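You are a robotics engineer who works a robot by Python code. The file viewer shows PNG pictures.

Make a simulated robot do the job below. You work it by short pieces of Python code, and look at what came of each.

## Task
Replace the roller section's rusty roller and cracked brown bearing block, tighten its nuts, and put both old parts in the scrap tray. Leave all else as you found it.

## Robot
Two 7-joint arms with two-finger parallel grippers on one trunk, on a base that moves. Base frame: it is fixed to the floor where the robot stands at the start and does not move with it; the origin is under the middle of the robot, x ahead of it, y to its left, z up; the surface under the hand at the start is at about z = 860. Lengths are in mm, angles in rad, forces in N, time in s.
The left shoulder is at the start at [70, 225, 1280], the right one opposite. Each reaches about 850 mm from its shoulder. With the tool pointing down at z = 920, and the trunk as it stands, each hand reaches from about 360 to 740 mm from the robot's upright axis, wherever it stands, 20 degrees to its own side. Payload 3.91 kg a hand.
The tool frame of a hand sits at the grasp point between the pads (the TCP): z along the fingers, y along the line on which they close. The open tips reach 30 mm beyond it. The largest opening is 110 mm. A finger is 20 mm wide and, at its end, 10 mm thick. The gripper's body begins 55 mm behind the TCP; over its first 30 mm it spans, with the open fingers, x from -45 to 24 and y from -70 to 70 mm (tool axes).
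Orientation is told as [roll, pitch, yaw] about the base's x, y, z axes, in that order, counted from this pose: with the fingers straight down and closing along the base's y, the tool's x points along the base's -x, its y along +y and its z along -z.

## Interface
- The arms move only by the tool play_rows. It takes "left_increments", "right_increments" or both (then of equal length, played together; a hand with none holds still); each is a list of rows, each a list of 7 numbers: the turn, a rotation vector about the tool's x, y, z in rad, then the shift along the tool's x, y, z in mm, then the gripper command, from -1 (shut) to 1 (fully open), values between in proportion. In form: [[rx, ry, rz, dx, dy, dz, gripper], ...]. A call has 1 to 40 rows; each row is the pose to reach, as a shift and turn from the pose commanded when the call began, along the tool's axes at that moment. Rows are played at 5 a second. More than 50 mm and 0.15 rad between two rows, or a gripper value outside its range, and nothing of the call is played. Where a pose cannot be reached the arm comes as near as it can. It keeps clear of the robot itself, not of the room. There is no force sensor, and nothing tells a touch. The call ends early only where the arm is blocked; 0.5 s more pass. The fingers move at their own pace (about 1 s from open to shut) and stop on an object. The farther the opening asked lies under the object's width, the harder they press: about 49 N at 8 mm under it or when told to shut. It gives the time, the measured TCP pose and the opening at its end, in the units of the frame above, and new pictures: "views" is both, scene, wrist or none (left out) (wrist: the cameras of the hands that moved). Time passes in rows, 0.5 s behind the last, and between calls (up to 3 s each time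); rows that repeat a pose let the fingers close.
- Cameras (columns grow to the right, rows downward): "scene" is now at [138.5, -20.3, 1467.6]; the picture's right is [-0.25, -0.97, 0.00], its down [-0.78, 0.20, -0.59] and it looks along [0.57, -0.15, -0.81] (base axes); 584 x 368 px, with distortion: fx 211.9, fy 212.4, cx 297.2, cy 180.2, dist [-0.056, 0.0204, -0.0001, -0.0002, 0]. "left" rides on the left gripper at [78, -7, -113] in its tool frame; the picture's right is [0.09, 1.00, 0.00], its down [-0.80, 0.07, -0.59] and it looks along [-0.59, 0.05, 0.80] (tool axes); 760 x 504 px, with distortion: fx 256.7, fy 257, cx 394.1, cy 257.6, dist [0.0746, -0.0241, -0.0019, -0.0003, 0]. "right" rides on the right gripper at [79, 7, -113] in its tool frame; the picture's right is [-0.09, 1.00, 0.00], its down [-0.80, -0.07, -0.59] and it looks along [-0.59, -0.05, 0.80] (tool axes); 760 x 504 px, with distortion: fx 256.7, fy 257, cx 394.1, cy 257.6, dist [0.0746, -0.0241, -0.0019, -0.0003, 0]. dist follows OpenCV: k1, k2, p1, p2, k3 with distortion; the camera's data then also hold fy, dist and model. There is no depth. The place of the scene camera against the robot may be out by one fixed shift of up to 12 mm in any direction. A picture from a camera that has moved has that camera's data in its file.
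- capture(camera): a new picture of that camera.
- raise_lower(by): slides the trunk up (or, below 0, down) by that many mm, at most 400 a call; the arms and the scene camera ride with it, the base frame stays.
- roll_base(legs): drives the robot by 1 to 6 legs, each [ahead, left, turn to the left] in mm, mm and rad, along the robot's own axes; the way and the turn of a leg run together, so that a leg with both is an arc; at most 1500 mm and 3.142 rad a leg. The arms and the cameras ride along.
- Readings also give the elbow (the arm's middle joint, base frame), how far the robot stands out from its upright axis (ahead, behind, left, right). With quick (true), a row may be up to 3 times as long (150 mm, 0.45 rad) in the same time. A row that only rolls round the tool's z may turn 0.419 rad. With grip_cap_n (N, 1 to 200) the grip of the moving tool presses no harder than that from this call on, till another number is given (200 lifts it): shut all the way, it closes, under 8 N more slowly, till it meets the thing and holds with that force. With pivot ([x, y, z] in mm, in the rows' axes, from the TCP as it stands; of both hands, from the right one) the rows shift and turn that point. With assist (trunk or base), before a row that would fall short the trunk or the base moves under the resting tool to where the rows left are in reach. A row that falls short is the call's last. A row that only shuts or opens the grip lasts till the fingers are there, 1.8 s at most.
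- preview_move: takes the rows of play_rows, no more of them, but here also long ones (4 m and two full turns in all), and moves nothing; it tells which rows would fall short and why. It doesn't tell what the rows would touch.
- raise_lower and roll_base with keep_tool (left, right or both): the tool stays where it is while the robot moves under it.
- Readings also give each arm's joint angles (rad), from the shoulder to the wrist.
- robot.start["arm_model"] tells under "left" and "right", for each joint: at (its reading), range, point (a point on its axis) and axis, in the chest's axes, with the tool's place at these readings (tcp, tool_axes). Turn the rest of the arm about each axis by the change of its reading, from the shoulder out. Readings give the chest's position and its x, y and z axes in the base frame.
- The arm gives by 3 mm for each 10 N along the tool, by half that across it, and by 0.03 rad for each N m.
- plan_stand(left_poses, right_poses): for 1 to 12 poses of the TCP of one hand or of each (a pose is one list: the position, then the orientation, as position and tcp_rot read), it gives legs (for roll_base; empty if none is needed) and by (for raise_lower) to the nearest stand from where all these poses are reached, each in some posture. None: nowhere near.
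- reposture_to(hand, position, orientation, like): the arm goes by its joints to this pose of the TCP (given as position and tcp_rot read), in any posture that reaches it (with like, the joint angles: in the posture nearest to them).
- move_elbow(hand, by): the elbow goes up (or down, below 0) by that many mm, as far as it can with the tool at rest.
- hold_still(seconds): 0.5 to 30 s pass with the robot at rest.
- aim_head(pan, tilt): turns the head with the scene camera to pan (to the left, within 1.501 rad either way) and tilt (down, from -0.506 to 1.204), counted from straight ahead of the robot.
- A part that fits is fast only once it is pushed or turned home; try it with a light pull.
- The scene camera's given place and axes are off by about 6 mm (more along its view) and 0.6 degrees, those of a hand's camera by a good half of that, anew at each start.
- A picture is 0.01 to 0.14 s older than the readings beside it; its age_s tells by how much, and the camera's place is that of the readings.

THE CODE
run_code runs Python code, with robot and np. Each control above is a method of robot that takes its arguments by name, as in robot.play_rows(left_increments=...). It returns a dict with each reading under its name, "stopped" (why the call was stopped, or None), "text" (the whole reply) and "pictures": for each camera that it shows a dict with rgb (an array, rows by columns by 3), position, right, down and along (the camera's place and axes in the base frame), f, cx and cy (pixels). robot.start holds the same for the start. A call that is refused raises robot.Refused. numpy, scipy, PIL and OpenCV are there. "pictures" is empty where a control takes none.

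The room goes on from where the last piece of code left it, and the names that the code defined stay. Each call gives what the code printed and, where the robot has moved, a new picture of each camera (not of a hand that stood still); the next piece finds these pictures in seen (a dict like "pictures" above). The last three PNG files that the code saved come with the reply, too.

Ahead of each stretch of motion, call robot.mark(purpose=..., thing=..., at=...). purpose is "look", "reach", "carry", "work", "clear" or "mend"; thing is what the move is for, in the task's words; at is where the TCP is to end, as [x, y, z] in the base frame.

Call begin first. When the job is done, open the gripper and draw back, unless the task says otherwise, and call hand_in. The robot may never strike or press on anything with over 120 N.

Request:
begin()

```text
The code runs in /workdir/runs/start0.
time: 0.0
left_position: [522.4, 237.5, 1145.5]
left_tcp_rot: [0.001, -0.001, -0.001]
left_grip_width: 109.7
left_joint angles: [2.22, 0.663, -2.105, 1.585, -1.463, 0.492, 2.384]
left_elbow: [272.7, 397.4, 1422.3]
right_position: [486.2, -156.8, 1053.9]
right_tcp_rot: [0.001, 0.002, 0.0]
right_grip_width: 109.8
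right_joint angles: [1.854, 0.642, -1.812, 1.747, -1.463, 0.206, 2.66]
right_elbow: [311.7, -389.2, 1348.3]
trunk travel left (down, up): [-775.0, 165.0]
robot x, y, heading: [2.1, -0.5, 0.001]
stands out: [575.0, 265.0, 476.0, 461.0]
chest position: [6.5, 0.7, 1279.0]
chest axes: [[1.0, 0.0, -0.0046], [0.0, 1.0, -0.0002], [0.0046, 0.0002, 1.0]]
head pan, tilt: [-0.248, 0.932]
at 0 s; pictures: scene, right, left
```

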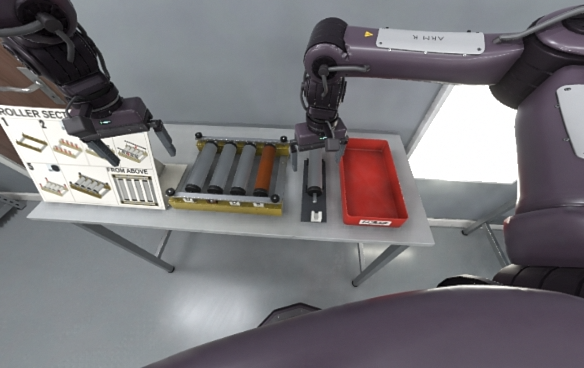

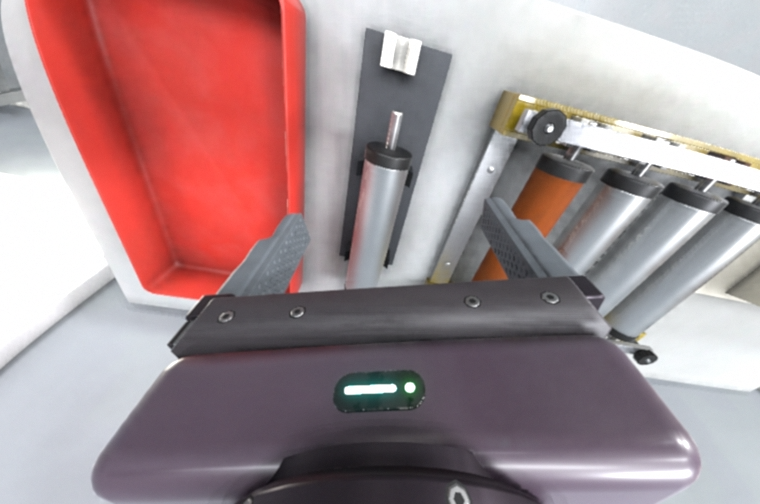

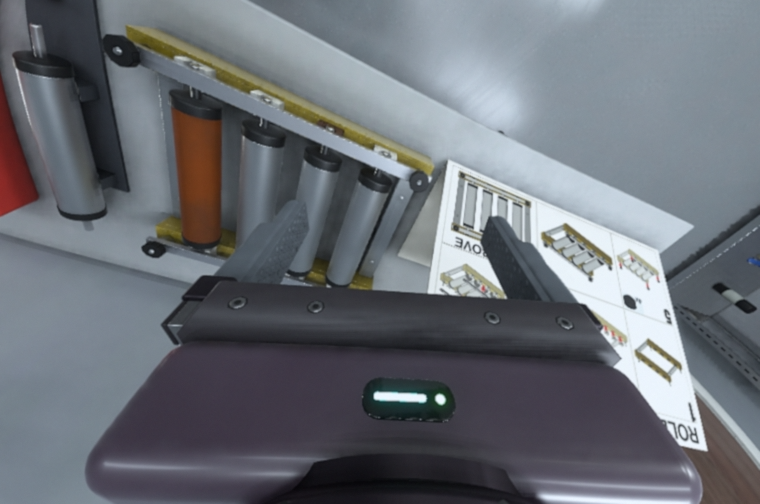

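```python
import numpy as np, cv2, json
from PIL import Image
print(robot.start.keys())
for k,v in robot.start.items():
    if k not in ('pictures','text'): print(k, v)
P=robot.start['pictures']
for k,p in P.items():
    print(k,{a:b for a,b in p.items() if a!='rgb'})
def crop(p,box,s,name):
    im=Image.fromarray(p['rgb'] if isinstance(p,dict) else p).crop(box)
    im=im.resize((int(im.width*s),int(im.height*s)),Image.LANCZOS); im.save(name)
crop(P['scene'],(0,90,200,230),6,'a.png')
crop(P['scene'],(150,110,440,250),5,'b.png')
crop(P['left'],(0,0,460,300),3,'c.png')
```

```text
dict_keys(['stopped', 'text', 'time', 'left_position', 'left_tcp_rot', 'left_grip_width', 'left_joint angles', 'left_elbow', 'right_position', 'right_tcp_rot', 'right_grip_width', 'right_joint angles', 'right_elbow', 'trunk travel left (down, up)', 'robot x, y, heading', 'stands out', 'chest position', 'chest axes', 'head pan, tilt', 'pictures', 'arm_model'])
stopped None
time 0.0
left_position [522.4, 237.5, 1145.5]
left_tcp_rot [0.001, -0.001, -0.001]
left_grip_width 109.7
left_joint angles [2.22, 0.663, -2.105, 1.585, -1.463, 0.492, 2.384]
left_elbow [272.7, 397.4, 1422.3]
right_position [486.2, -156.8, 1053.9]
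right_tcp_rot [0.001, 0.002, 0.0]
right_grip_width 109.8
right_joint angles [1.854, 0.642, -1.812, 1.747, -1.463, 0.206, 2.66]
right_elbow [311.7, -389.2, 1348.3]
trunk travel left (down, up) [-775.0, 165.0]
robot x, y, heading [2.1, -0.5, 0.001]
stands out [575.0, 265.0, 476.0, 461.0]
chest position [6.5, 0.7, 1279.0]
chest axes [[1.0, 0.0, -0.0046], [0.0, 1.0, -0.0002], [0.0046, 0.0002, 1.0]]
head pan, tilt [-0.248, 0.932]
arm_model {'left': {'at': [2.21988, 0.66288, -2.10434, 1.58546, -1.46276, 0.49236, 2.38447], 'range': [[-1.15192, 2.96706], [-0.40143, 2.56563], [-2.56563, 2.56563], [0.03491, 2.51327], [-1.46608, 1.46608], [-2.00713, 2.00713], [-3.00197, 3.00197]], 'point': [[64.2, 154.7, 0.5], [64.2, 224.7, 0.5], [120.5, 280.1, 43.7], [266.5, 395.7, 142.7], [484.6, 211.9, 127.0], [511.0, 236.2, 61.2], [511.4, 236.2, 6.2]], 'axis': [[0.0, -1.0, -0.0002], [-0.6081, -0.0002, 0.7939], [-0.6258, -0.6152, -0.4795], [0.2751, 0.4011, -0.8737], [-0.6364, -0.6052, -0.4782], [-0.6867, 0.7269, -0.006], [-0.0087, 0.0001, 1.0]], 'slides': [False, False, False, False, False, False, False], 'tcp': [512.6, 236.2, -128.8], 'tool_axes': [[-1.0, 0.0001, -0.0087], [0.0001, 1.0, -0.0001], [0.0087, -0.0001, -1.0]]}, 'right': {'at': [1.85319, 0.64315, -1.812, 1.74725, -1.46206, 0.2063, 2.65953], 'range': [[-1.15192, 2.96706], [-0.40143, 2.56563], [-2.56563, 2.56563], [0.03491, 2.51327], [-1.46608, 1.46608], [-2.00713, 2.00713], [-3.00197, 3.00197]], 'point': [[64.2, -155.3, 0.5], [64.2, -225.3, 0.4], [133.2, -279.3, 20.8], [306.9, -389.7, 67.1], [461.5, -150.7, 42.0], [475.7, -157.8, -31.3], [476.1, -157.9, -86.3]], 'axis': [[0.0, -1.0, -0.0002], [0.283, 0.0002, -0.9591], [0.7675, -0.5997, 0.2264], [-0.1375, 0.1909, 0.9719], [0.8655, -0.454, 0.2116], [0.4639, 0.8859, 0.0033], [0.0077, -0.0003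, -1.0]], 'slides': [False, False, False, False, False, False, False], 'tcp': [477.2, -157.9, -221.3], 'tool_axes': [[-1.0, 0.0004, -0.0077], [0.0004, 1.0, -0.0003], [0.0077, -0.0003, -1.0]]}}
scene {'position': array([ 138.5,  -20.3, 1467.6]), 'right': array([-0.2453, -0.9695,  0.0013]), 'down': array([-0.7807,  0.1967, -0.5932]), 'along': array([ 0.5748, -0.1465, -0.8051]), 'f': 211.9, 'cx': 297.2, 'cy': 180.2, 'fy': 212.4, 'dist': array([-0.056 ,  0.0204, -0.0001, -0.0002,  0.    ]), 'model': 'radial', 'age_s': 0.11}
right {'position': array([ 408.7, -151.6, 1165.7]), 'right': array([8.94e-02, 9.96e-01, 2.00e-04]), 'down': array([ 0.8014, -0.0721,  0.5938]), 'along': array([ 0.5914, -0.0529, -0.8046]), 'f': 256.7, 'cx': 394.1, 'cy': 257.6, 'fy': 257.0, 'dist': array([ 0.0746, -0.0241, -0.0019, -0.0003,  0.    ]), 'model': 'radial', 'age_s': 0.092}
left {'position': array([ 446.2,  229.8, 1259.1]), 'right': array([-8.91e-02,  9.96e-01,  3.00e-04]), 'down': array([0.8012, 0.0715, 0.594 ]), 'along': array([ 0.5916,  0.0532, -0.8045]), 'f': 256.7, 'cx': 394.1, 'cy': 257.6, 'fy': 257.0, 'dist': array([ 0.0746, -0.0241, -0.0019, -0.0003,  0.    ]), 'model': 'radial', 'age_s': 0.122}
at 0 s; pictures: a.png, b.png, c.png
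```

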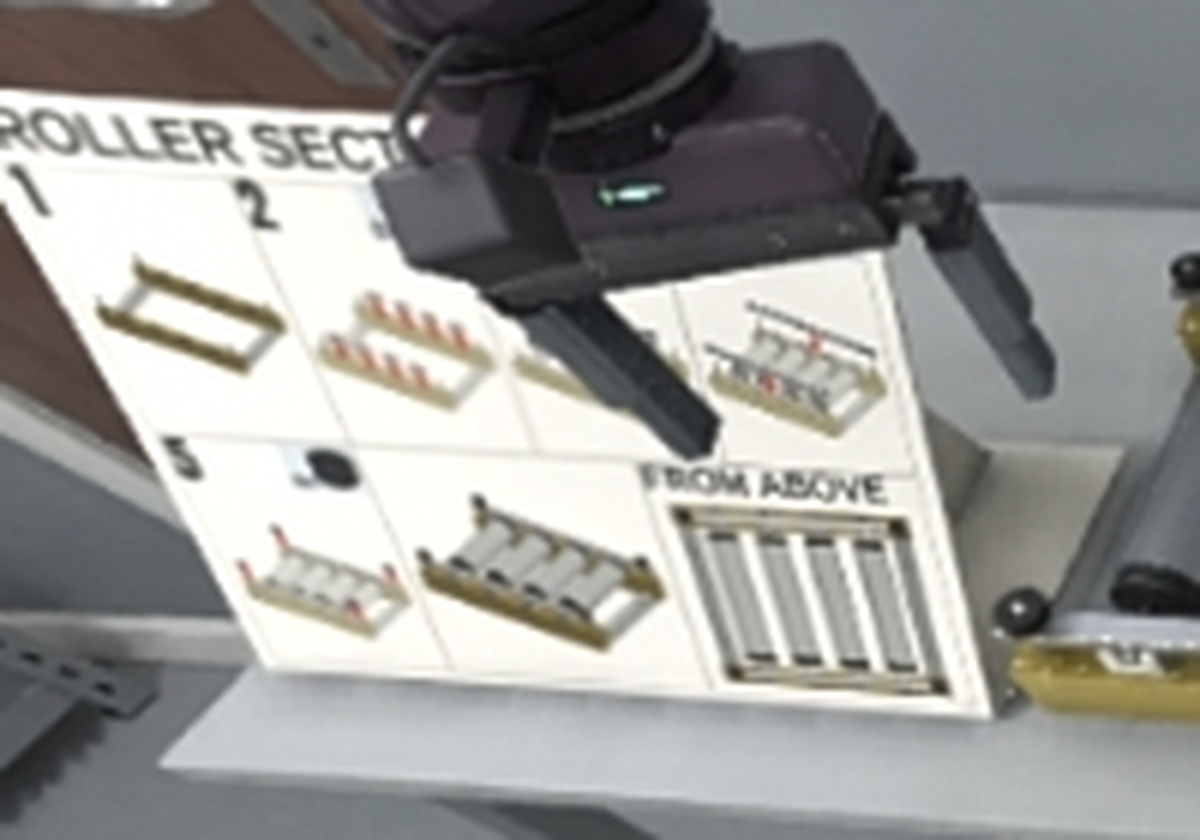

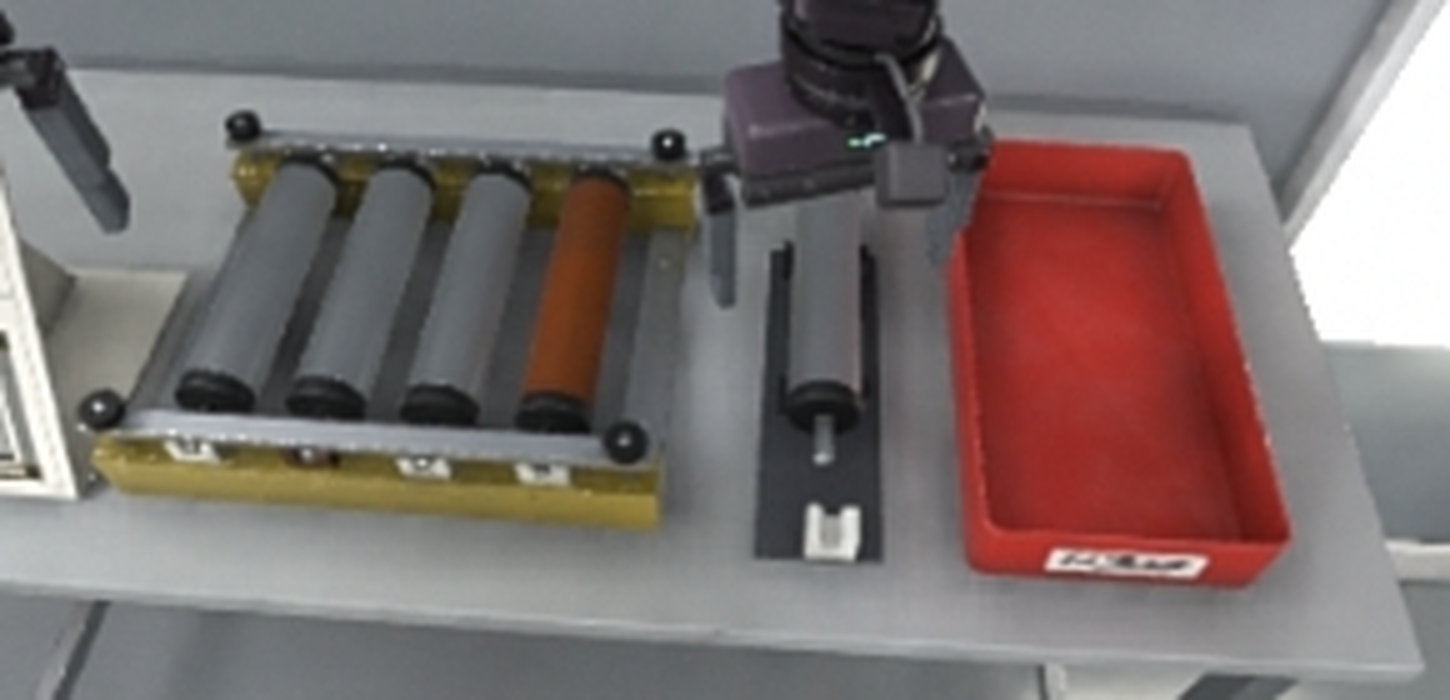

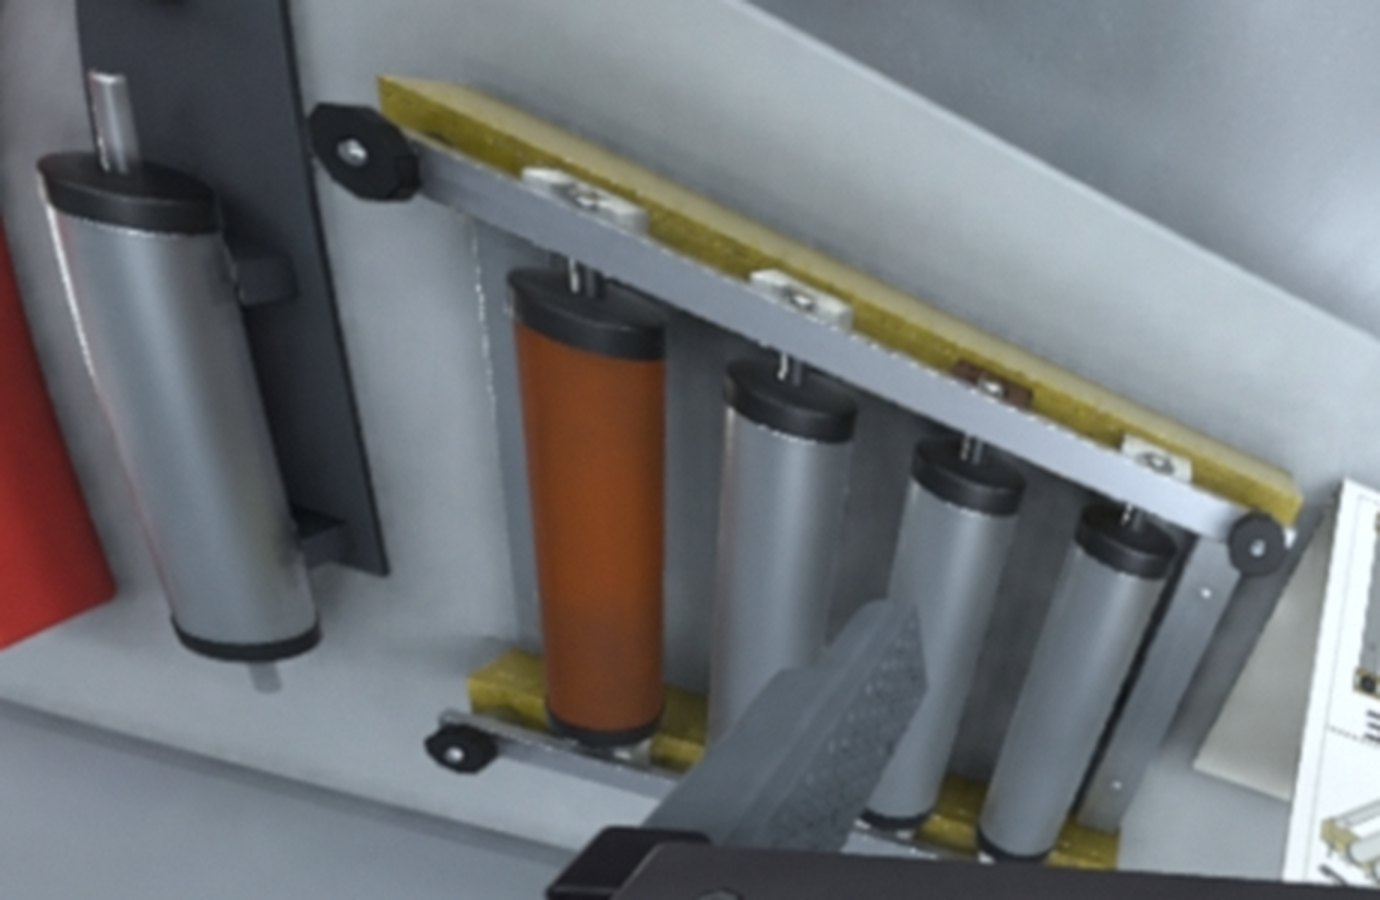

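```python
im=Image.fromarray(P['left']['rgb']).crop((420,150,720,460)).rotate(180).resize((1200,1240),Image.LANCZOS); im.save('a.png')
crop(P['right'],(470,70,760,250),5,'b.png')
crop(P['right'],(320,10,480,300),4,'c.png')
```

```text
at 0 s; pictures: a.png, b.png, c.png
```

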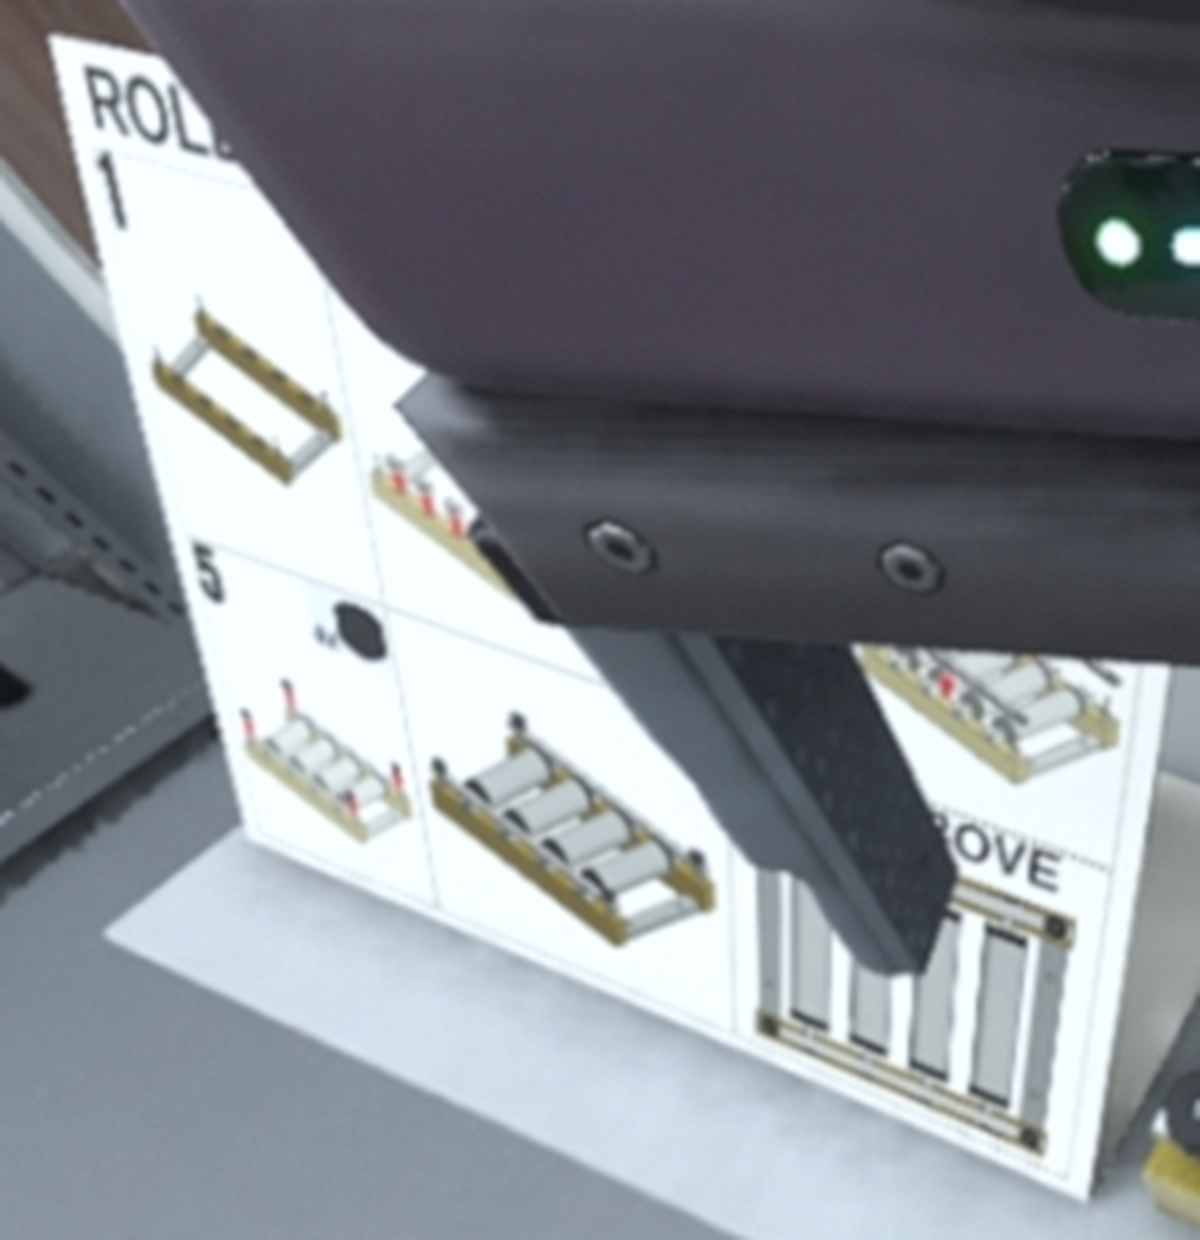

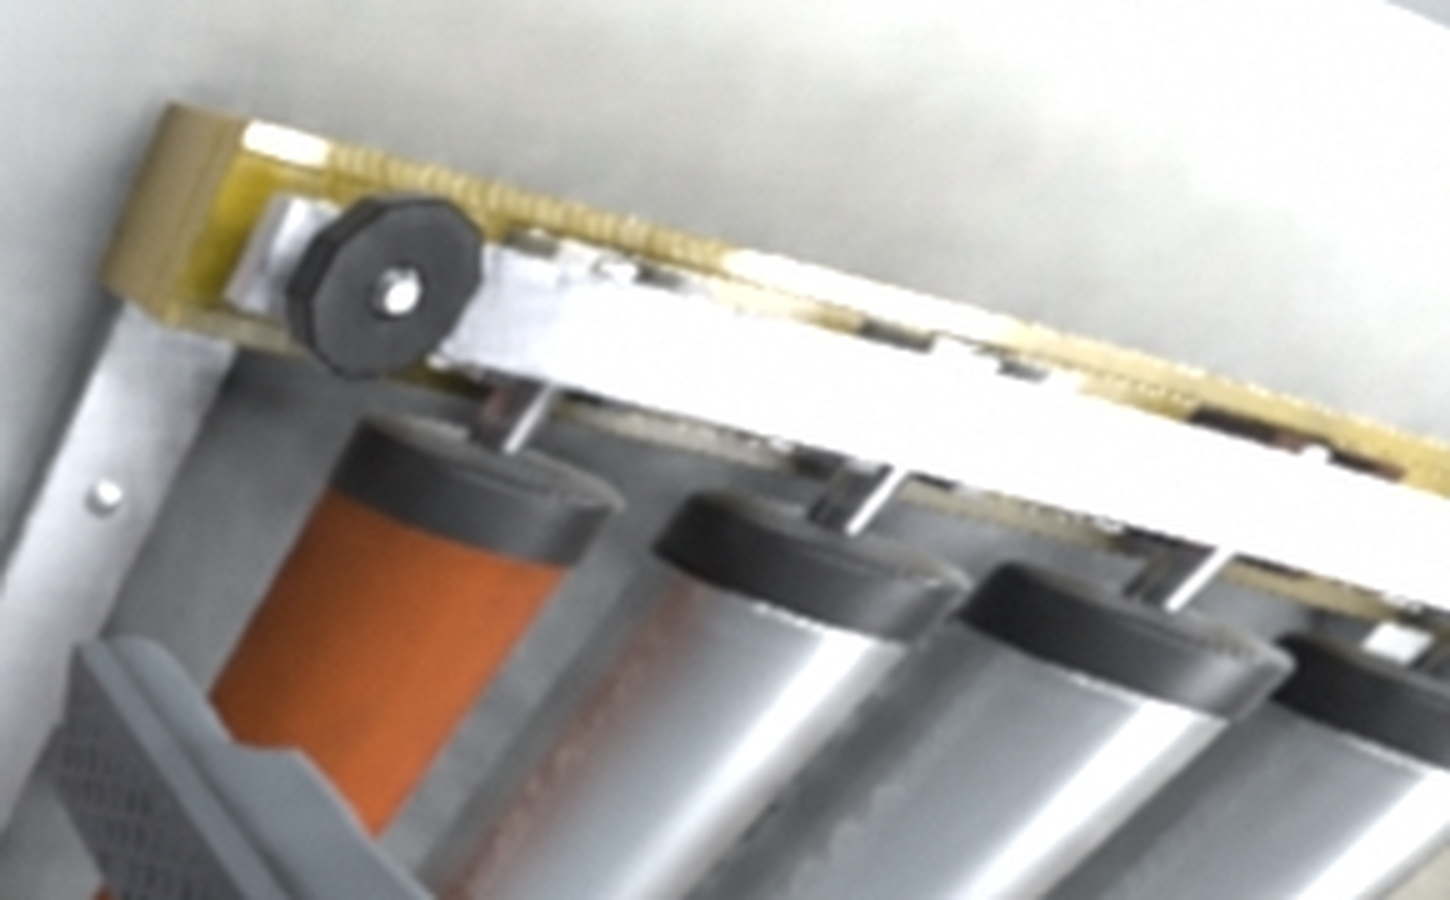

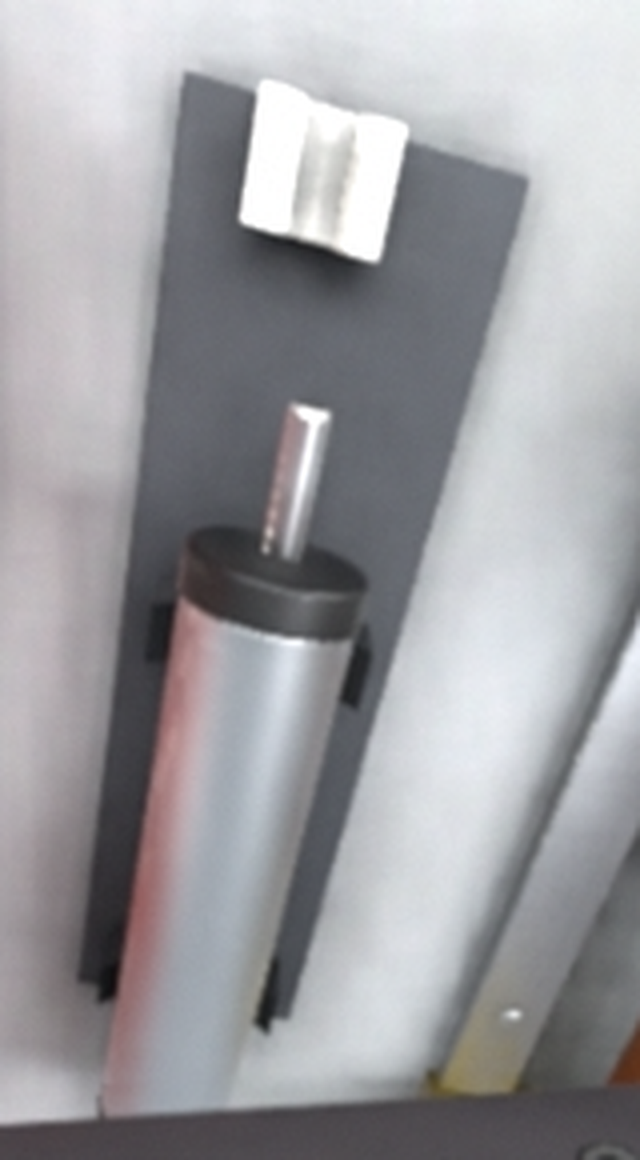

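```python
from scipy.spatial.transform import Rotation as Rot
from scipy.optimize import least_squares
def Kd(p): return np.array([[p['f'],0,p['cx']],[0,p.get('fy',p['f']),p['cy']],[0,0,1.]]), np.array(p['dist'],float)
def camR(p):
    M=np.stack([p['right'],p['down'],p['along']],1).astype(float)
    u,s,vt=np.linalg.svd(M); return u@vt
def ray(p,uv):
    K,d=Kd(p)
    n=cv2.undistortPointsIter(np.array([[uv]],float),K,d,None,None,(cv2.TERM_CRITERIA_COUNT|cv2.TERM_CRITERIA_EPS,100,1e-10))[0,0]
    v=camR(p)@np.array([n[0],n[1],1.]); return np.array(p['position'],float), v/np.linalg.norm(v)
def onz(p,uv,z):
    o,v=ray(p,uv); return o+v*(z-o[2])/v[2]
def proj(p,X):
    X=np.atleast_2d(np.array(X,float)); K,d=Kd(p)
    c=(X-np.array(p['position']))@camR(p)
    uv,_=cv2.projectPoints(c.reshape(-1,1,3),np.zeros(3),np.zeros(3),K,d); return uv.reshape(-1,2)
def tri(obs):
    A=np.zeros((3,3));b=np.zeros(3);rs=[]
    for p,uv in obs:
        o,v=ray(p,uv); M=np.eye(3)-np.outer(v,v); A+=M;b+=M@o; rs.append((o,M))
    X=np.linalg.solve(A,b); return X.round(1),[round(float(np.linalg.norm(M@(X-o))),1) for o,M in rs]
S0,L0,R0=P['scene'],P['left'],P['right']
def sc(x,y): return (150+x/5-.5+.1,110+y/5-.5+.1)
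def lc(x,y): return (x/3-.5+.17,y/3-.5+.17)
def rb(x,y): return (470+x/5-.4,70+y/5-.4)
def rc(x,y): return (320+x/4-.4,10+y/4-.4)
print('nut NR',tri([(S0,sc(625,440)),(L0,lc(351,151)),(R0,rb(400,292))]), tri([(L0,lc(351,151)),(R0,rb(400,292))]))
print('nut NL',tri([(S0,sc(99,406)),(L0,lc(1258,548))]))
print('nut FR',tri([(S0,sc(668,142)),(L0,lc(453,754))]))
print('nut FL',tri([(S0,sc(241,123)),(R0,(646,358))]))
print('spare axle tip',tri([(S0,sc(823,457)),(L0,lc(107,78)),(R0,rc(309,412))]),tri([(L0,lc(107,78)),(R0,rc(309,412))]))
print('mat corner far-left',tri([(L0,lc(388,574)),(R0,rc(290,1018))]))
print('mat near-left',tri([(S0,sc(755,557)),(R0,rc(528,180))]))
print('mat near-right',tri([(S0,sc(882,561)),(R0,rc(185,72))]))
for n,uv in dict(tNR=(434,245),tNL=(27,218),tFR=(400,135),tr1=sc(975,530),tr2=sc(1288,540),tr3=sc(1187,152),sheet1=(165,209),sheet2=(43,201),stand=sc(190,272)).items():
    print(n,onz(S0,uv,860).round(0))
```

```text
nut NR (array([465.8, -34. , 937.9]), [5.7, 3.2, 3.9]) (array([464.1, -32.3, 934.5]), [1.5, 1.5])
nut NL (array([560.7, 267.4, 948.7]), [4.4, 4.4])
nut FR (array([ 711.7, -113.1,  933.9]), [4.6, 4.6])
nut FL (array([810.2, 193.9, 933.5]), [6.7, 6.7])
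spare axle tip (array([ 450.9, -152.9,  891.1]), [7.3, 4.2, 5.6]) (array([ 448.7, -152.6,  885. ]), [2.6, 2.6])
mat corner far-left (array([ 654.7, -176.8,  848.4]), [0.4, 0.4])
mat near-left (array([ 409.6, -100.9,  874.3]), [0.5, 0.5])
mat near-right (array([ 386.1, -173. ,  879.9]), [0.5, 0.5])
tNR [ 242. -466.  860.]
tNL [639. 756. 860.]
tFR [ 698. -619.  860.]
tr1 [ 400. -243.  860.]
tr2 [ 343. -436.  860.]
tr3 [ 683. -548.  860.]
sheet1 [565. 320. 860.]
sheet2 [700. 737. 860.]
stand [749. 257. 860.]
at 0 s; pictures: none, as the robot has not moved
```

```python
def la(x,y): return (720-x/4-.5,460-y/4-.5)
def sa(x,y): return (x/6-.42,90+y/6-.42)
th=np.radians(-17.5)
def uv_(X): X=np.array(X); return np.array([X[0]*np.cos(th)+X[1]*np.sin(th), -X[0]*np.sin(th)+X[1]*np.cos(th), X[2]]).round(0)
for n,a,b in [('BL',sa(265,668),la(245,840)),('BR',sa(995,717),la(1092,1200)),('1',sa(28,192),la(112,190)),('5',sa(182,460),la(208,572)),('E',sa(872,490),la(1043,872))]:
    X,e=tri([(S0,a),(L0,b)]); print(n,X,e,uv_(X))
for z in (850,860):
  print(z,[uv_(onz(L0,q,z)) for q in (la(245,840),la(1092,1200),(693,224),(250,0),(0,234),(180,283),lc(1197,768))])
  print(z,[uv_(onz(S0,q,z)) for q in ((434,245),(27,218),(400,135),(200,122.5+0),sc(1250,126),sc(100,72))])
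print('base front',[onz(S0,(297,303),z).round(0) for z in (100,200,300)])
AM=robot.start['arm_model']
def fk(h,q,full=False):
    m=AM[h]; R=np.eye(3); t=np.zeros(3); pts=[];axs=[]
    for i in range(7):
        a=np.array(m['axis'][i]);a=a/np.linalg.norm(a);p=np.array(m['point'][i])
        pts.append(R@p+t);axs.append(R@a)
        Ri=Rot.from_rotvec(a*(q[i]-m['at'][i])).as_matrix()
        t=R@(p-Ri@p)+t; R=R@Ri
    X=R@np.array(m['tcp'])+t; T=R@np.array(m['tool_axes']).T
    return (X,T,np.array(pts),np.array(axs)) if full else (X,T)
R_DOWN=np.diag([-1.,1,-1])
def rpy2R(r): return Rot.from_euler('xyz',r).as_matrix()@R_DOWN
def R2rpy(R): return Rot.from_matrix(R@R_DOWN.T).as_euler('xyz')
print(fk('left',robot.start['left_joint angles'],True)[2])
print(fk('left',np.zeros(7),True))
print(fk('right',np.zeros(7),True))
```

```text
BL [651.6 669.6 910.3] [1.8, 1.8] [420. 835. 910.]
BR [549.1 311.2 878.5] [3.3, 3.3] [430. 462. 878.]
1 [ 793.2  656.9 1095.9] [5.7, 5.7] [ 559.  865. 1096.]
5 [ 703.3  639.  1007.4] [3.4, 3.4] [ 479.  821. 1007.]
E [612.2 320.4 995.6] [4.3, 4.3] [488. 490. 996.]
850 [array([431., 914., 850.]), array([433., 472., 850.]), array([372., 918., 850.]), array([371., 188., 850.]), array([ 858., -195.,  850.]), array([865.,  89., 850.]), array([627., 476., 850.])]
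850 [array([ 375., -379.,  850.]), array([386., 927., 850.]), array([ 863., -387.,  850.]), array([895., 513., 850.]), array([ 865., -386.,  850.]), array([879., 653., 850.])]
860 [array([429., 901., 860.]), array([431., 469., 860.]), array([372., 904., 860.]), array([371., 192., 860.]), array([ 846., -182.,  860.]), array([852.,  96., 860.]), array([621., 473., 860.])]
860 [array([ 371., -372.,  860.]), array([382., 913., 860.]), array([ 852., -380.,  860.]), array([883., 505., 860.]), array([ 853., -379.,  860.]), array([867., 643., 860.])]
base front [array([276., -56., 100.]), array([266., -53., 200.]), array([256., -51., 300.])]
[[6.42000000e+01 1.54700000e+02 5.00000000e-01]
 [6.42000017e+01 2.24700000e+02 5.00000000e-01]
 [1.20489540e+02 2.80108514e+02 4.37027136e+01]
 [2.66470258e+02 3.95734960e+02 1.42700265e+02]
 [4.84718132e+02 2.12115830e+02 1.26938904e+02]
 [5.11079315e+02 2.36464420e+02 6.11413037e+01]
 [5.11480115e+02 2.36498539e+02 6.14132011e+00]]
(array([  68.08524716,  224.78769451, -849.3489101 ]), array([[-1.00002754e+00,  2.50848984e-05,  4.54049033e-03],
       [ 2.67126722e-05,  9.99999996e-01,  1.67501533e-04],
       [-4.54047592e-03,  1.66740840e-04, -1.00002753e+00]]), array([[ 6.42000000e+01,  1.54700000e+02,  5.00000000e-01],
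       [ 6.41888471e+01,  2.24699996e+02,  5.22462393e-01],
       [ 6.46484976e+01,  2.24725861e+02, -8.95046338e+01],
       [ 8.56118843e+01,  2.24699980e+02, -2.99363862e+02],
       [ 6.68462353e+01,  2.24720829e+02, -5.84397878e+02],
       [ 6.71437793e+01,  2.24800275e+02, -6.59344493e+02],
       [ 6.74467822e+01,  2.24751580e+02, -7.14345091e+02]]), array([[ 0.00000000e+00, -9.99999980e-01, -1.99999996e-04],
       [ 9.99989615e-01, -4.21301549e-05,  4.55725208e-03],
       [-4.56028507e-03, -7.46538852e-05,  9.99989599e-01],
       [-4.35115170e-05, -9.99999998e-01, -5.00019582e-05],
       [ 9.99989752e-01, -2.77163207e-05,  4.52722041e-03],
       [-6.19713987e-05, -9.99999991e-01, -1.20799034e-04],
       [-4.54031849e-03, -1.67495193e-04,  9.99989679e-01]]))
(array([  68.0961647 , -225.06795966, -849.50528897]), array([[-1.00001941e+00,  1.84036429e-04,  4.53736883e-03],
       [ 1.87528822e-04,  1.00000007e+00,  2.62065383e-04],
       [-4.53719993e-03,  2.59815413e-04, -1.00001936e+00]]), array([[ 6.42000000e+01, -1.55300000e+02,  5.00000000e-01],
       [ 6.41174064e+01, -2.25300022e+02,  5.09964352e-01],
       [ 6.45745971e+01, -2.25337033e+02, -8.94508583e+01],
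       [ 8.55338605e+01, -2.25318517e+02, -2.99365719e+02],
       [ 6.68510134e+01, -2.25207665e+02, -5.84502720e+02],
       [ 6.71914822e+01, -2.25243140e+02, -6.59501539e+02],
       [ 6.74231289e+01, -2.25143852e+02, -7.14502507e+02]]), array([[ 0.00000000e+00, -9.99999980e-01, -1.99999996e-04],
       [-9.99989728e-01,  9.08665160e-06, -4.53247779e-03],
       [ 4.59016187e-03,  2.62935620e-04, -9.99989431e-01],
       [-9.46930333e-05, -9.99999954e-01, -2.87554610e-04],
       [-9.99989493e-01,  1.16820629e-04, -4.58259752e-03],
       [-1.20719744e-04, -9.99999957e-01, -2.68867813e-04],
       [ 4.53723412e-03,  2.62057603e-04, -9.99989672e-01]]))
at 0 s; pictures: none, as the robot has not moved
```

```python
def on_plane(p,uv,n,d):
    o,v=ray(p,uv); n=np.array(n,float); return o+v*(d-n@o)/(n@v)
U=np.array([-np.sin(th),np.cos(th),0]); V=np.array([np.cos(th),np.sin(th),0])
print('top-left',uv_(on_plane(L0,la(50,35),U,901)))
print('right edge pts (L0)',[uv_(on_plane(L0,q,U,469)) for q in (la(1168,670),la(1130,930))])
print('right edge pts (S0)',[uv_(on_plane(S0,q,U,469)) for q in (sa(882,255),sa(940,480),sa(995,717))])
def rows_to(cur_p,cur_R,targets):
    out=[]
    for p,R,g in targets:
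        out.append(list(Rot.from_matrix(cur_R.T@R).as_rotvec())+list(cur_R.T@(np.array(p)-cur_p))+[g])
    return out
st=robot.start
for h,pts in (('left',[(650,170,1040),(650,170,955),(390,170,955),(520,50,930),(720,170,895),(720,10,895),(340,10,895),(340,170,895)]),('right',[(650,-145,955),(390,-145,955),(390,50,930),(360,-265,895),(550,-260,910),(540,-450,930),(720,-145,895),(340,0,895)])):
    p0=np.array(st[h+'_position']);R0_=rpy2R(st[h+'_tcp_rot'])
    rows=rows_to(p0,R0_,[(p,rpy2R([0,0,-1.0 if h=='left' else 1.0]),1) for p in pts])
    r=robot.preview_move(**{h+'_increments':[[float(x) for x in w] for w in rows]})
    print(h,r['text']); print({k:v for k,v in r.items() if k not in('text','pictures')})
```

```text
top-left [ 585.  901. 1123.]
right edge pts (L0) [array([ 534.,  469., 1044.]), array([489., 469., 966.])]
right edge pts (S0) [array([ 565.,  469., 1081.]), array([510., 469., 982.]), array([439., 469., 866.])]
left left hand would fall short: row 5, 6, 7 (row 5: joint 3 at its end (1 is at the shoulder); short by 66.0 mm and 0.0 rad; another posture of the arm reaches the last pose; with assist the robot looks for a place from which the rows are in reach)
{'stopped': None, 'left hand would fall short': 'row 5, 6, 7 (row 5: joint 3 at its end (1 is at the shoulder); short by 66.0 mm and 0.0 rad; another posture of the arm reaches the last pose; with assist the robot looks for a place from which the rows are in reach)'}
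right right hand would fall short: row 7, 8 (row 7: joint 3 at its end (1 is at the shoulder); short by 93.0 mm and 0.0 rad; another posture of the arm reaches the last pose; with assist the robot looks for a place from which the rows are in reach)
{'stopped': None, 'right hand would fall short': 'row 7, 8 (row 7: joint 3 at its end (1 is at the shoulder); short by 93.0 mm and 0.0 rad; another posture of the arm reaches the last pose; with assist the robot looks for a place from which the rows are in reach)'}
at 0 s; pictures: scene
```

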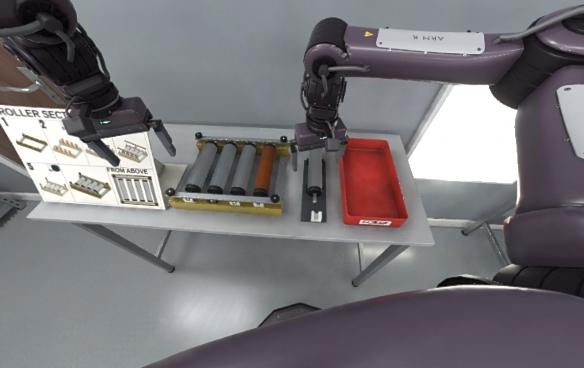

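```python
def prev(h,pts,yaw,state=st):
    p0=np.array(state[h+'_position']);R0_=rpy2R(state[h+'_tcp_rot'])
    rows=rows_to(p0,R0_,[(p,rpy2R([0,0,yaw]),1) for p in pts])
    r=robot.preview_move(**{h+'_increments':[[float(x) for x in w] for w in rows]})
    return r['text']
for dz in (0,80):
  for h,yaw,ys in (('left',-1.5,(30,170)),('right',1.5,(30,-145,-270))):
    for y in ys:
        print(dz,h,y,'far :',prev(h,[(x,y,890+dz) for x in (600,620,640,660,680,700)],yaw)[:110])
        print(dz,h,y,'near:',prev(h,[(x,y,890+dz) for x in (400,360,340,320,300,280)],yaw)[:150])
```

```text
0 left 30 far : left hand would fall short: row 3, 4, 5, 6 (row 3: joint 3 at its end (1 is at the shoulder); short by 8.0 mm 
0 left 30 near: every row is in reach
0 left 170 far : left hand would fall short: row 5, 6 (row 5: joint 3 at its end (1 is at the shoulder); short by 16.0 mm and 0
0 left 170 near: every row is in reach
0 right 30 far : right hand would fall short: row 2, 3, 4, 5, 6 (row 2: the arm would meet the robot's body; short by 19.0 mm a
0 right 30 near: every row is in reach
0 right -145 far : right hand would fall short: row 5, 6 (row 5: joint 3 at its end (1 is at the shoulder); short by 19.0 mm and 
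0 right -145 near: every row is in reach
0 right -270 far : right hand would fall short: row 5, 6 (row 5: joint 3 at its end (1 is at the shoulder); short by 13.0 mm and 
0 right -270 near: every row is in reach
80 left 30 far : left hand would fall short: row 4, 5, 6 (row 4: joint 3 at its end (1 is at the shoulder); short by 13.0 mm an
80 left 30 near: every row is in reach
80 left 170 far : left hand would fall short: row 5, 6 (row 5: joint 3 at its end (1 is at the shoulder); short by 5.0 mm and 0.
80 left 170 near: every row is in reach
80 right 30 far : right hand would fall short: row 3, 4, 5, 6 (row 3: joint 2, 3 at its end (1 is at the shoulder); short by 19.
80 right 30 near: every row is in reach
80 right -145 far : right hand would fall short: row 5, 6 (row 5: joint 3 at its end (1 is at the shoulder); short by 7.0 mm and 0
80 right -145 near: every row is in reach
80 right -270 far : right hand would fall short: row 5, 6 (row 5: joint 3 at its end (1 is at the shoulder); short by 4.0 mm and 0
80 right -270 near: every row is in reach
at 0 s; pictures: scene
```

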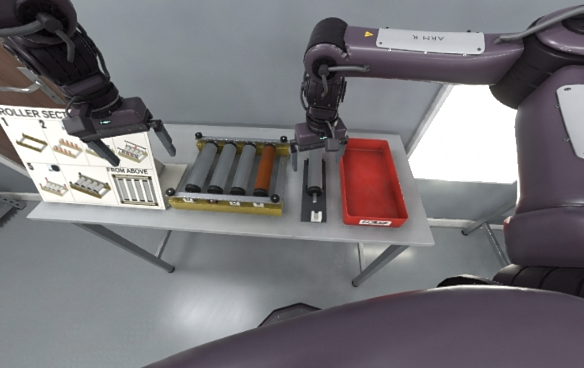

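```python
RW=np.stack([V,U,np.array([0,0,1.])],1)   # work frame (v,u,z) -> base
def W2B(w): return RW@np.array(w,float)
def B2W(b): return np.array(b,float)@RW
def Rw(yaw,tilt=(0,0,0)):  # tool orientation from work-frame yaw, then a lean (rotvec in work frame)
    return RW@Rot.from_rotvec(tilt).as_matrix()@Rot.from_euler('z',yaw).as_matrix()@R_DOWN
last=dict(robot.start)
cmd={}
for h in ('left','right'):
    cmd[h]=dict(p=B2W(st[h+'_position']),yaw=-th,tilt=np.zeros(3),g=110.)
def g2c(w): return float(np.clip(w/55.-1,-1,1))
LOG=[];PICS=[('start',k,p) for k,p in P.items()]
def meas(h,r=None):
    r=r or last
    p=B2W(r[h+'_position']); R=rpy2R(r[h+'_tcp_rot'])
    E=Rot.from_matrix(RW.T@R@Rw(cmd[h]['yaw'],cmd[h]['tilt']).T@RW).as_rotvec()
    return p,E
def report(hs=('left','right')):
    for h in hs:
        p,E=meas(h)
        print(h,'W',p.round(1),'err',(p-cmd[h]['p']).round(1),'yaw %.3f'%cmd[h]['yaw'],'roterr',E.round(3),'grip',last[h+'_grip_width'],'q',last[h+'_joint angles'],'elbow',B2W(last[h+'_elbow']).round(0))
    print('t',last['time'],'stopped',last['stopped'],'chest',last['chest position'])
def vec(s): return np.r_[s['p'],s['yaw'],s['tilt'],s['g']]
def unvec(v): return dict(p=v[:3].copy(),yaw=float(v[3]),tilt=v[4:7].copy(),g=float(v[7]))
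def wp(s,**k):
    s=dict(s)
    for a,b in k.items():
        if a=='dp': s['p']=s['p']+np.array(b,float)
        elif a=='dyaw': s['yaw']=s['yaw']+b
        elif a=='z': s['p']=np.r_[s['p'][:2],b]
        elif a in('p','tilt'): s[a]=np.array(b,float)
        else: s[a]=b
    return s
def seg(a,b,step=40,rot=0.14,n=None,ease=True):
    va,vb=vec(a),vec(b); d=vb-va
    if n is None:
        m=max(np.linalg.norm(d[:3])/step,np.hypot(d[3],np.linalg.norm(d[4:7]))/rot)
        n=max(1,int(np.ceil(m+(1 if ease and m>1 else 0))))
    if ease and n>2:
        w=np.ones(n);w[0]=w[-1]=.5; s=np.cumsum(w)/w.sum()
    else: s=np.arange(1,n+1)/n
    return [unvec(va+d*x) for x in s]
def mkrows(h,path):
    c=cmd[h]; R0=Rw(c['yaw'],c['tilt']); p0=W2B(c['p'])
    return [[float(x) for x in list(Rot.from_matrix(R0.T@Rw(s['yaw'],s['tilt'])).as_rotvec())+list(R0.T@(W2B(s['p'])-p0))+[g2c(s['g'])]] for s in path]
def pad(paths):
    n=max(len(p) for p in paths.values())
    return {h:p+[p[-1]]*(n-len(p)) for h,p in paths.items()}
def preview(**paths):
    paths=pad(paths)
    return robot.preview_move(**{h+'_increments':mkrows(h,p) for h,p in paths.items()})['text']
def play(tag='',views='both',opts={},quiet=False,**paths):
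    global last
    paths=pad(paths)
    r=robot.play_rows(views=views,**{h+'_increments':mkrows(h,p) for h,p in paths.items()},**opts)
    for h,p in paths.items(): cmd[h]=dict(p[-1])
    last=r; LOG.append((tag,{k:v for k,v in r.items() if k!='pictures'},{h:dict(cmd[h]) for h in cmd}))
    for k,p in r['pictures'].items(): PICS.append((tag,k,p))
    if r['stopped'] or 'short' in r['text']: print('!!',r['text'])
    if not quiet: report(list(paths))
    return r
tgt=wp(cmd['left'],p=B2W([520,110,1130]),dyaw=-np.pi)
pl=seg(cmd['left'],tgt)
print(len(pl),preview(left=pl))
robot.mark(purpose='reach',thing='far left nut',at=[520,110,1130])
r=play('in',left=pl)
crop(r['pictures']['scene'],(0,90,200,230),6,'a.png')
```

```text
24 every row is in reach
left W [ 463.7  260.  1129.7] err [ 0.8 -1.3 -0.3] yaw -2.836 roterr [0.004 0.002 0.004] grip 109.7 q [2.299, 0.312, -2.241, 1.613, -1.141, 0.665, -0.358] elbow [ 192.  379. 1462.]
t 5.8 stopped None chest [5.3, -0.4, 1279.7]
at 6 s; pictures: scene, left, a.png
```

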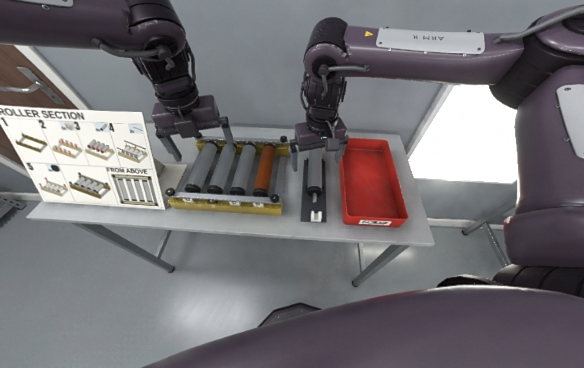

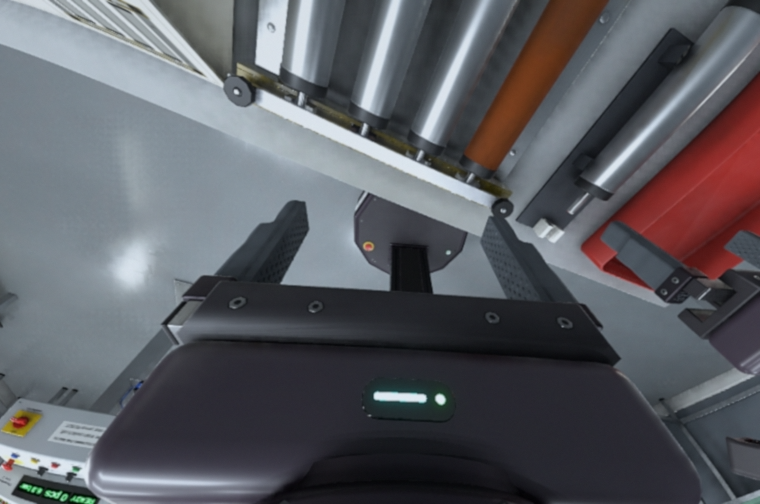

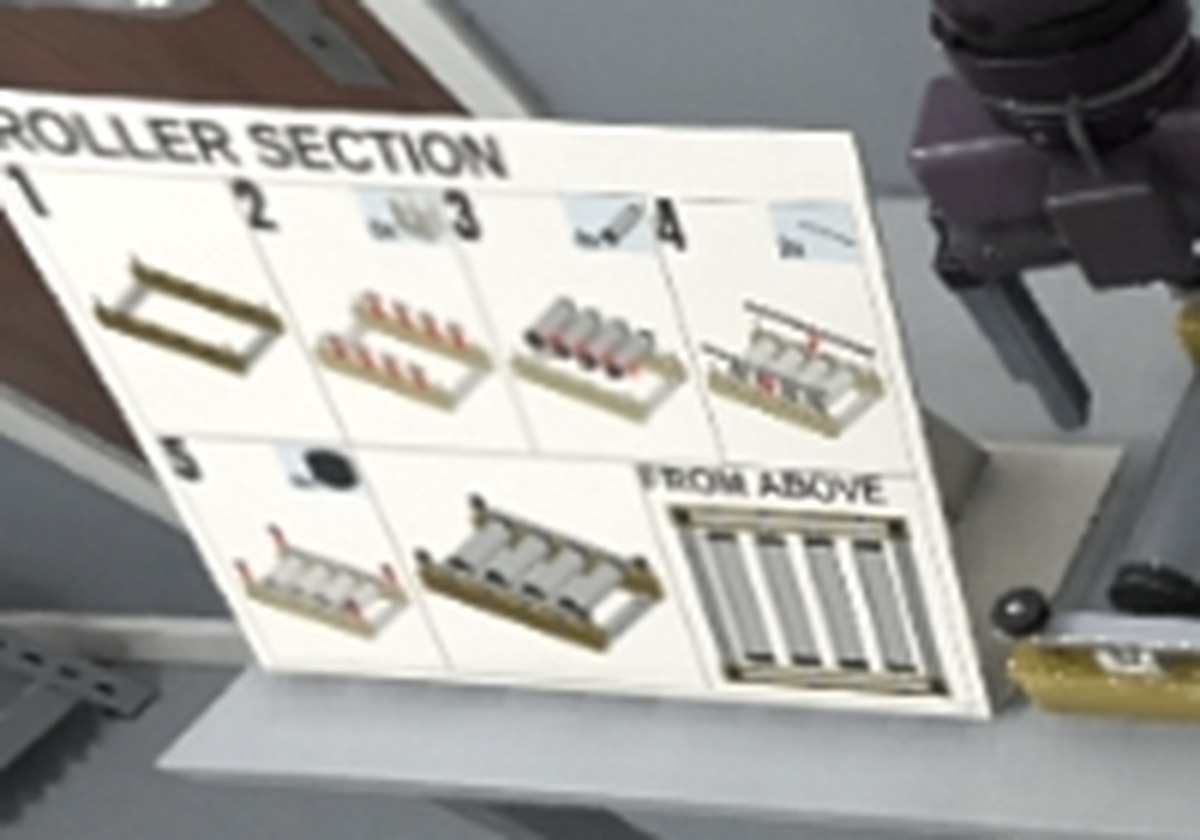

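```python
robot.mark(purpose='reach',thing='roller section',at=[float(x) for x in W2B([645,315,1130])])
b0=np.array(last['robot x, y, heading'])
D=W2B([125,205,0])[:2]-b0[:2]; ph=th-b0[2]
c,s=np.cos(-ph/2),np.sin(-ph/2); leg=np.array([[c,-s],[s,c]])@D/(np.sin(ph/2)/(ph/2))
print(leg,ph)
r=robot.roll_base(legs=[[float(leg[0]),float(leg[1]),float(ph)]]); last=r
print(r['text'])
b1=np.array(r['robot x, y, heading']); print('base W',B2W([b1[0],b1[1],0]),b1[2]-th)
for h in cmd:
    cmd[h]['p']=B2W(r[h+'_position']); cmd[h]['yaw']+=b1[2]-b0[2]
report()
S1=r['pictures']['scene']; L2=robot.capture(camera='left')['pictures']['left']; R2=robot.capture(camera='right')['pictures']['right']
L1=[p for t,k,p in PICS if t=='in' and k=='left'][0]
PICS+= [('base','scene',S1),('base','left',L2),('base','right',R2)]
```

```text
[153.08520563 184.57096855] -0.30643261909900765
time: 8.2
left_position: [710.1, 111.8, 1131.3]
left_tcp_rot: [0.002, -0.001, 2.836]
left_grip_width: 109.7
left_joint angles: [2.3, 0.319, -2.239, 1.62, -1.138, 0.663, -0.363]
left_elbow: [555.4, 366.2, 1465.0]
right_position: [600.8, -134.2, 1054.7]
right_tcp_rot: [-0.001, 0.004, -0.301]
right_grip_width: 109.8
right_joint angles: [1.854, 0.642, -1.812, 1.747, -1.464, 0.208, 2.66]
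right_elbow: [365.1, -300.8, 1345.1]
trunk travel left (down, up): [-775.0, 165.0]
robot x, y, heading: [184.1, 160.9, -0.303]
stands out: [622.0, 265.0, 381.0, 461.0]
chest position: [190.2, 160.0, 1279.0]
chest axes: [[0.9545, -0.2981, -0.0051], [0.2981, 0.9545, 0.0], [0.0049, -0.0016, 1.0]]
head pan, tilt: [-0.248, 0.932]
base W [127.19572749 208.81299506   0.        ] 0.00243261909900766
left W [ 643.6  320.2 1131.3] err [0. 0. 0.] yaw -3.140 roterr [-0.002  0.001 -0.002] grip 109.7 q [2.3, 0.319, -2.239, 1.62, -1.138, 0.663, -0.363] elbow [ 420.  516. 1465.]
right W [ 613.3   52.7 1054.7] err [0. 0. 0.] yaw 0.001 roterr [-0.001  0.004  0.003] grip 109.8 q [1.854, 0.642, -1.812, 1.747, -1.464, 0.208, 2.66] elbow [ 439. -177. 1345.]
t 8.2 stopped None chest [190.2, 160.0, 1279.0]
at 8 s; pictures: scene, right, left
```

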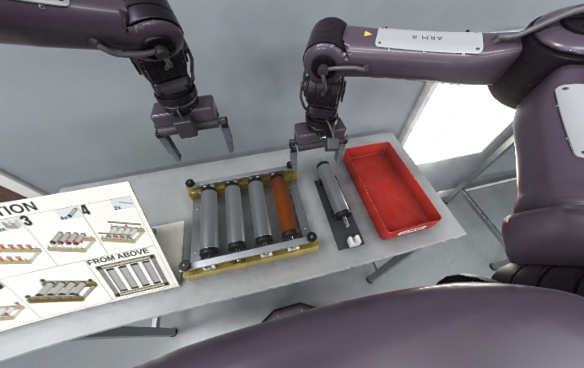

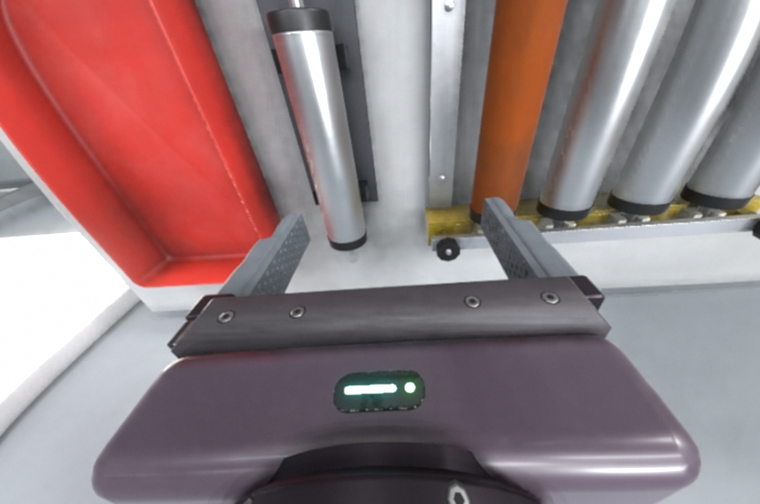

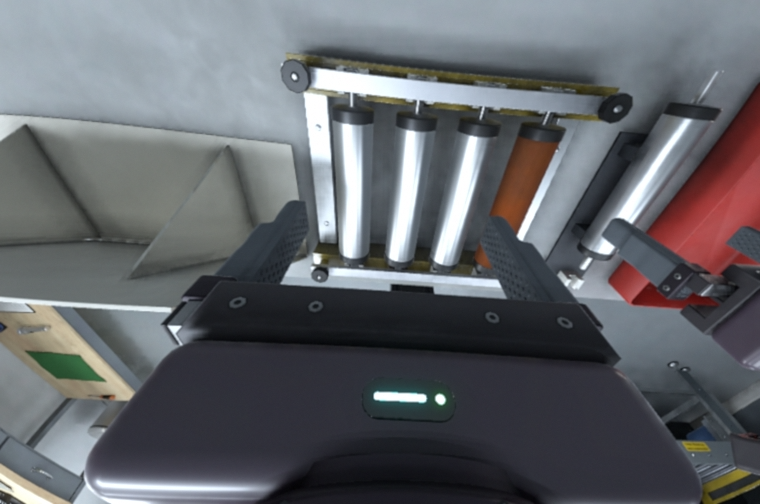

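```python
from PIL import ImageDraw
def sheet(items,name,half=24,s=7,cols=4,gamma=1.0):
    n=len(items); W=2*half*s; rows=(n+cols-1)//cols
    out=Image.new('RGB',(W*min(cols,n),W*rows))
    for i,it in enumerate(items):
        lab,p,uv=it[:3]
        M=np.array([[s,0,W/2-.5-s*uv[0]],[0,s,W/2-.5-s*uv[1]]],float)
        a=cv2.warpAffine(np.ascontiguousarray(p['rgb']),M,(W,W),flags=cv2.INTER_CUBIC)
        if gamma!=1: a=(255*(a/255.)**gamma).astype(np.uint8)
        im=Image.fromarray(a); d=ImageDraw.Draw(im)
        for k in (-1,1):
            d.line([(W/2+k*2*s,W/2),(W/2+k*4*s,W/2)],fill=(255,0,0)); d.line([(W/2,W/2+k*2*s),(W/2,W/2+k*4*s)],fill=(255,0,0))
        if len(it)>3:
            for poly in it[3]:
                q=[(W/2+s*(x-uv[0]),W/2+s*(y-uv[1])) for x,y in poly]
                if len(q)==1: d.ellipse([q[0][0]-2,q[0][1]-2,q[0][0]+2,q[0][1]+2],fill=(0,255,0))
                else: d.line(q,fill=(0,255,0))
        d.text((3,3),'%s %.1f %.1f'%(lab,uv[0],uv[1]),fill=(255,255,0))
        out.paste(im,((i%cols)*W,(i//cols)*W))
    out.save(name)
items=[('L0 NR',L0,(117,50)),('L0 NL',L0,(419,182)),('L0 FR',L0,(151,251)),('L1 NL',L1,(236,91)),('L1 NR',L1,(503,209)),('L2 FL',L2,(294,76)),('L2 FR',L2,(617,108)),('L2 NL',L2,(319,275)),('R0 NR',R0,(550,128)),('R0 FL',R0,(646,358)),('R2 FR',R2,(448,251)),('R2 FL',R2,(758,230))]
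sheet(items,'a.png',gamma=.7)
crop(L2,(260,30,660,300),4,'b.png')
crop(L1,(200,0,640,260),3.5,'c.png')
```

```text
at 8 s; pictures: a.png, b.png, c.png
```

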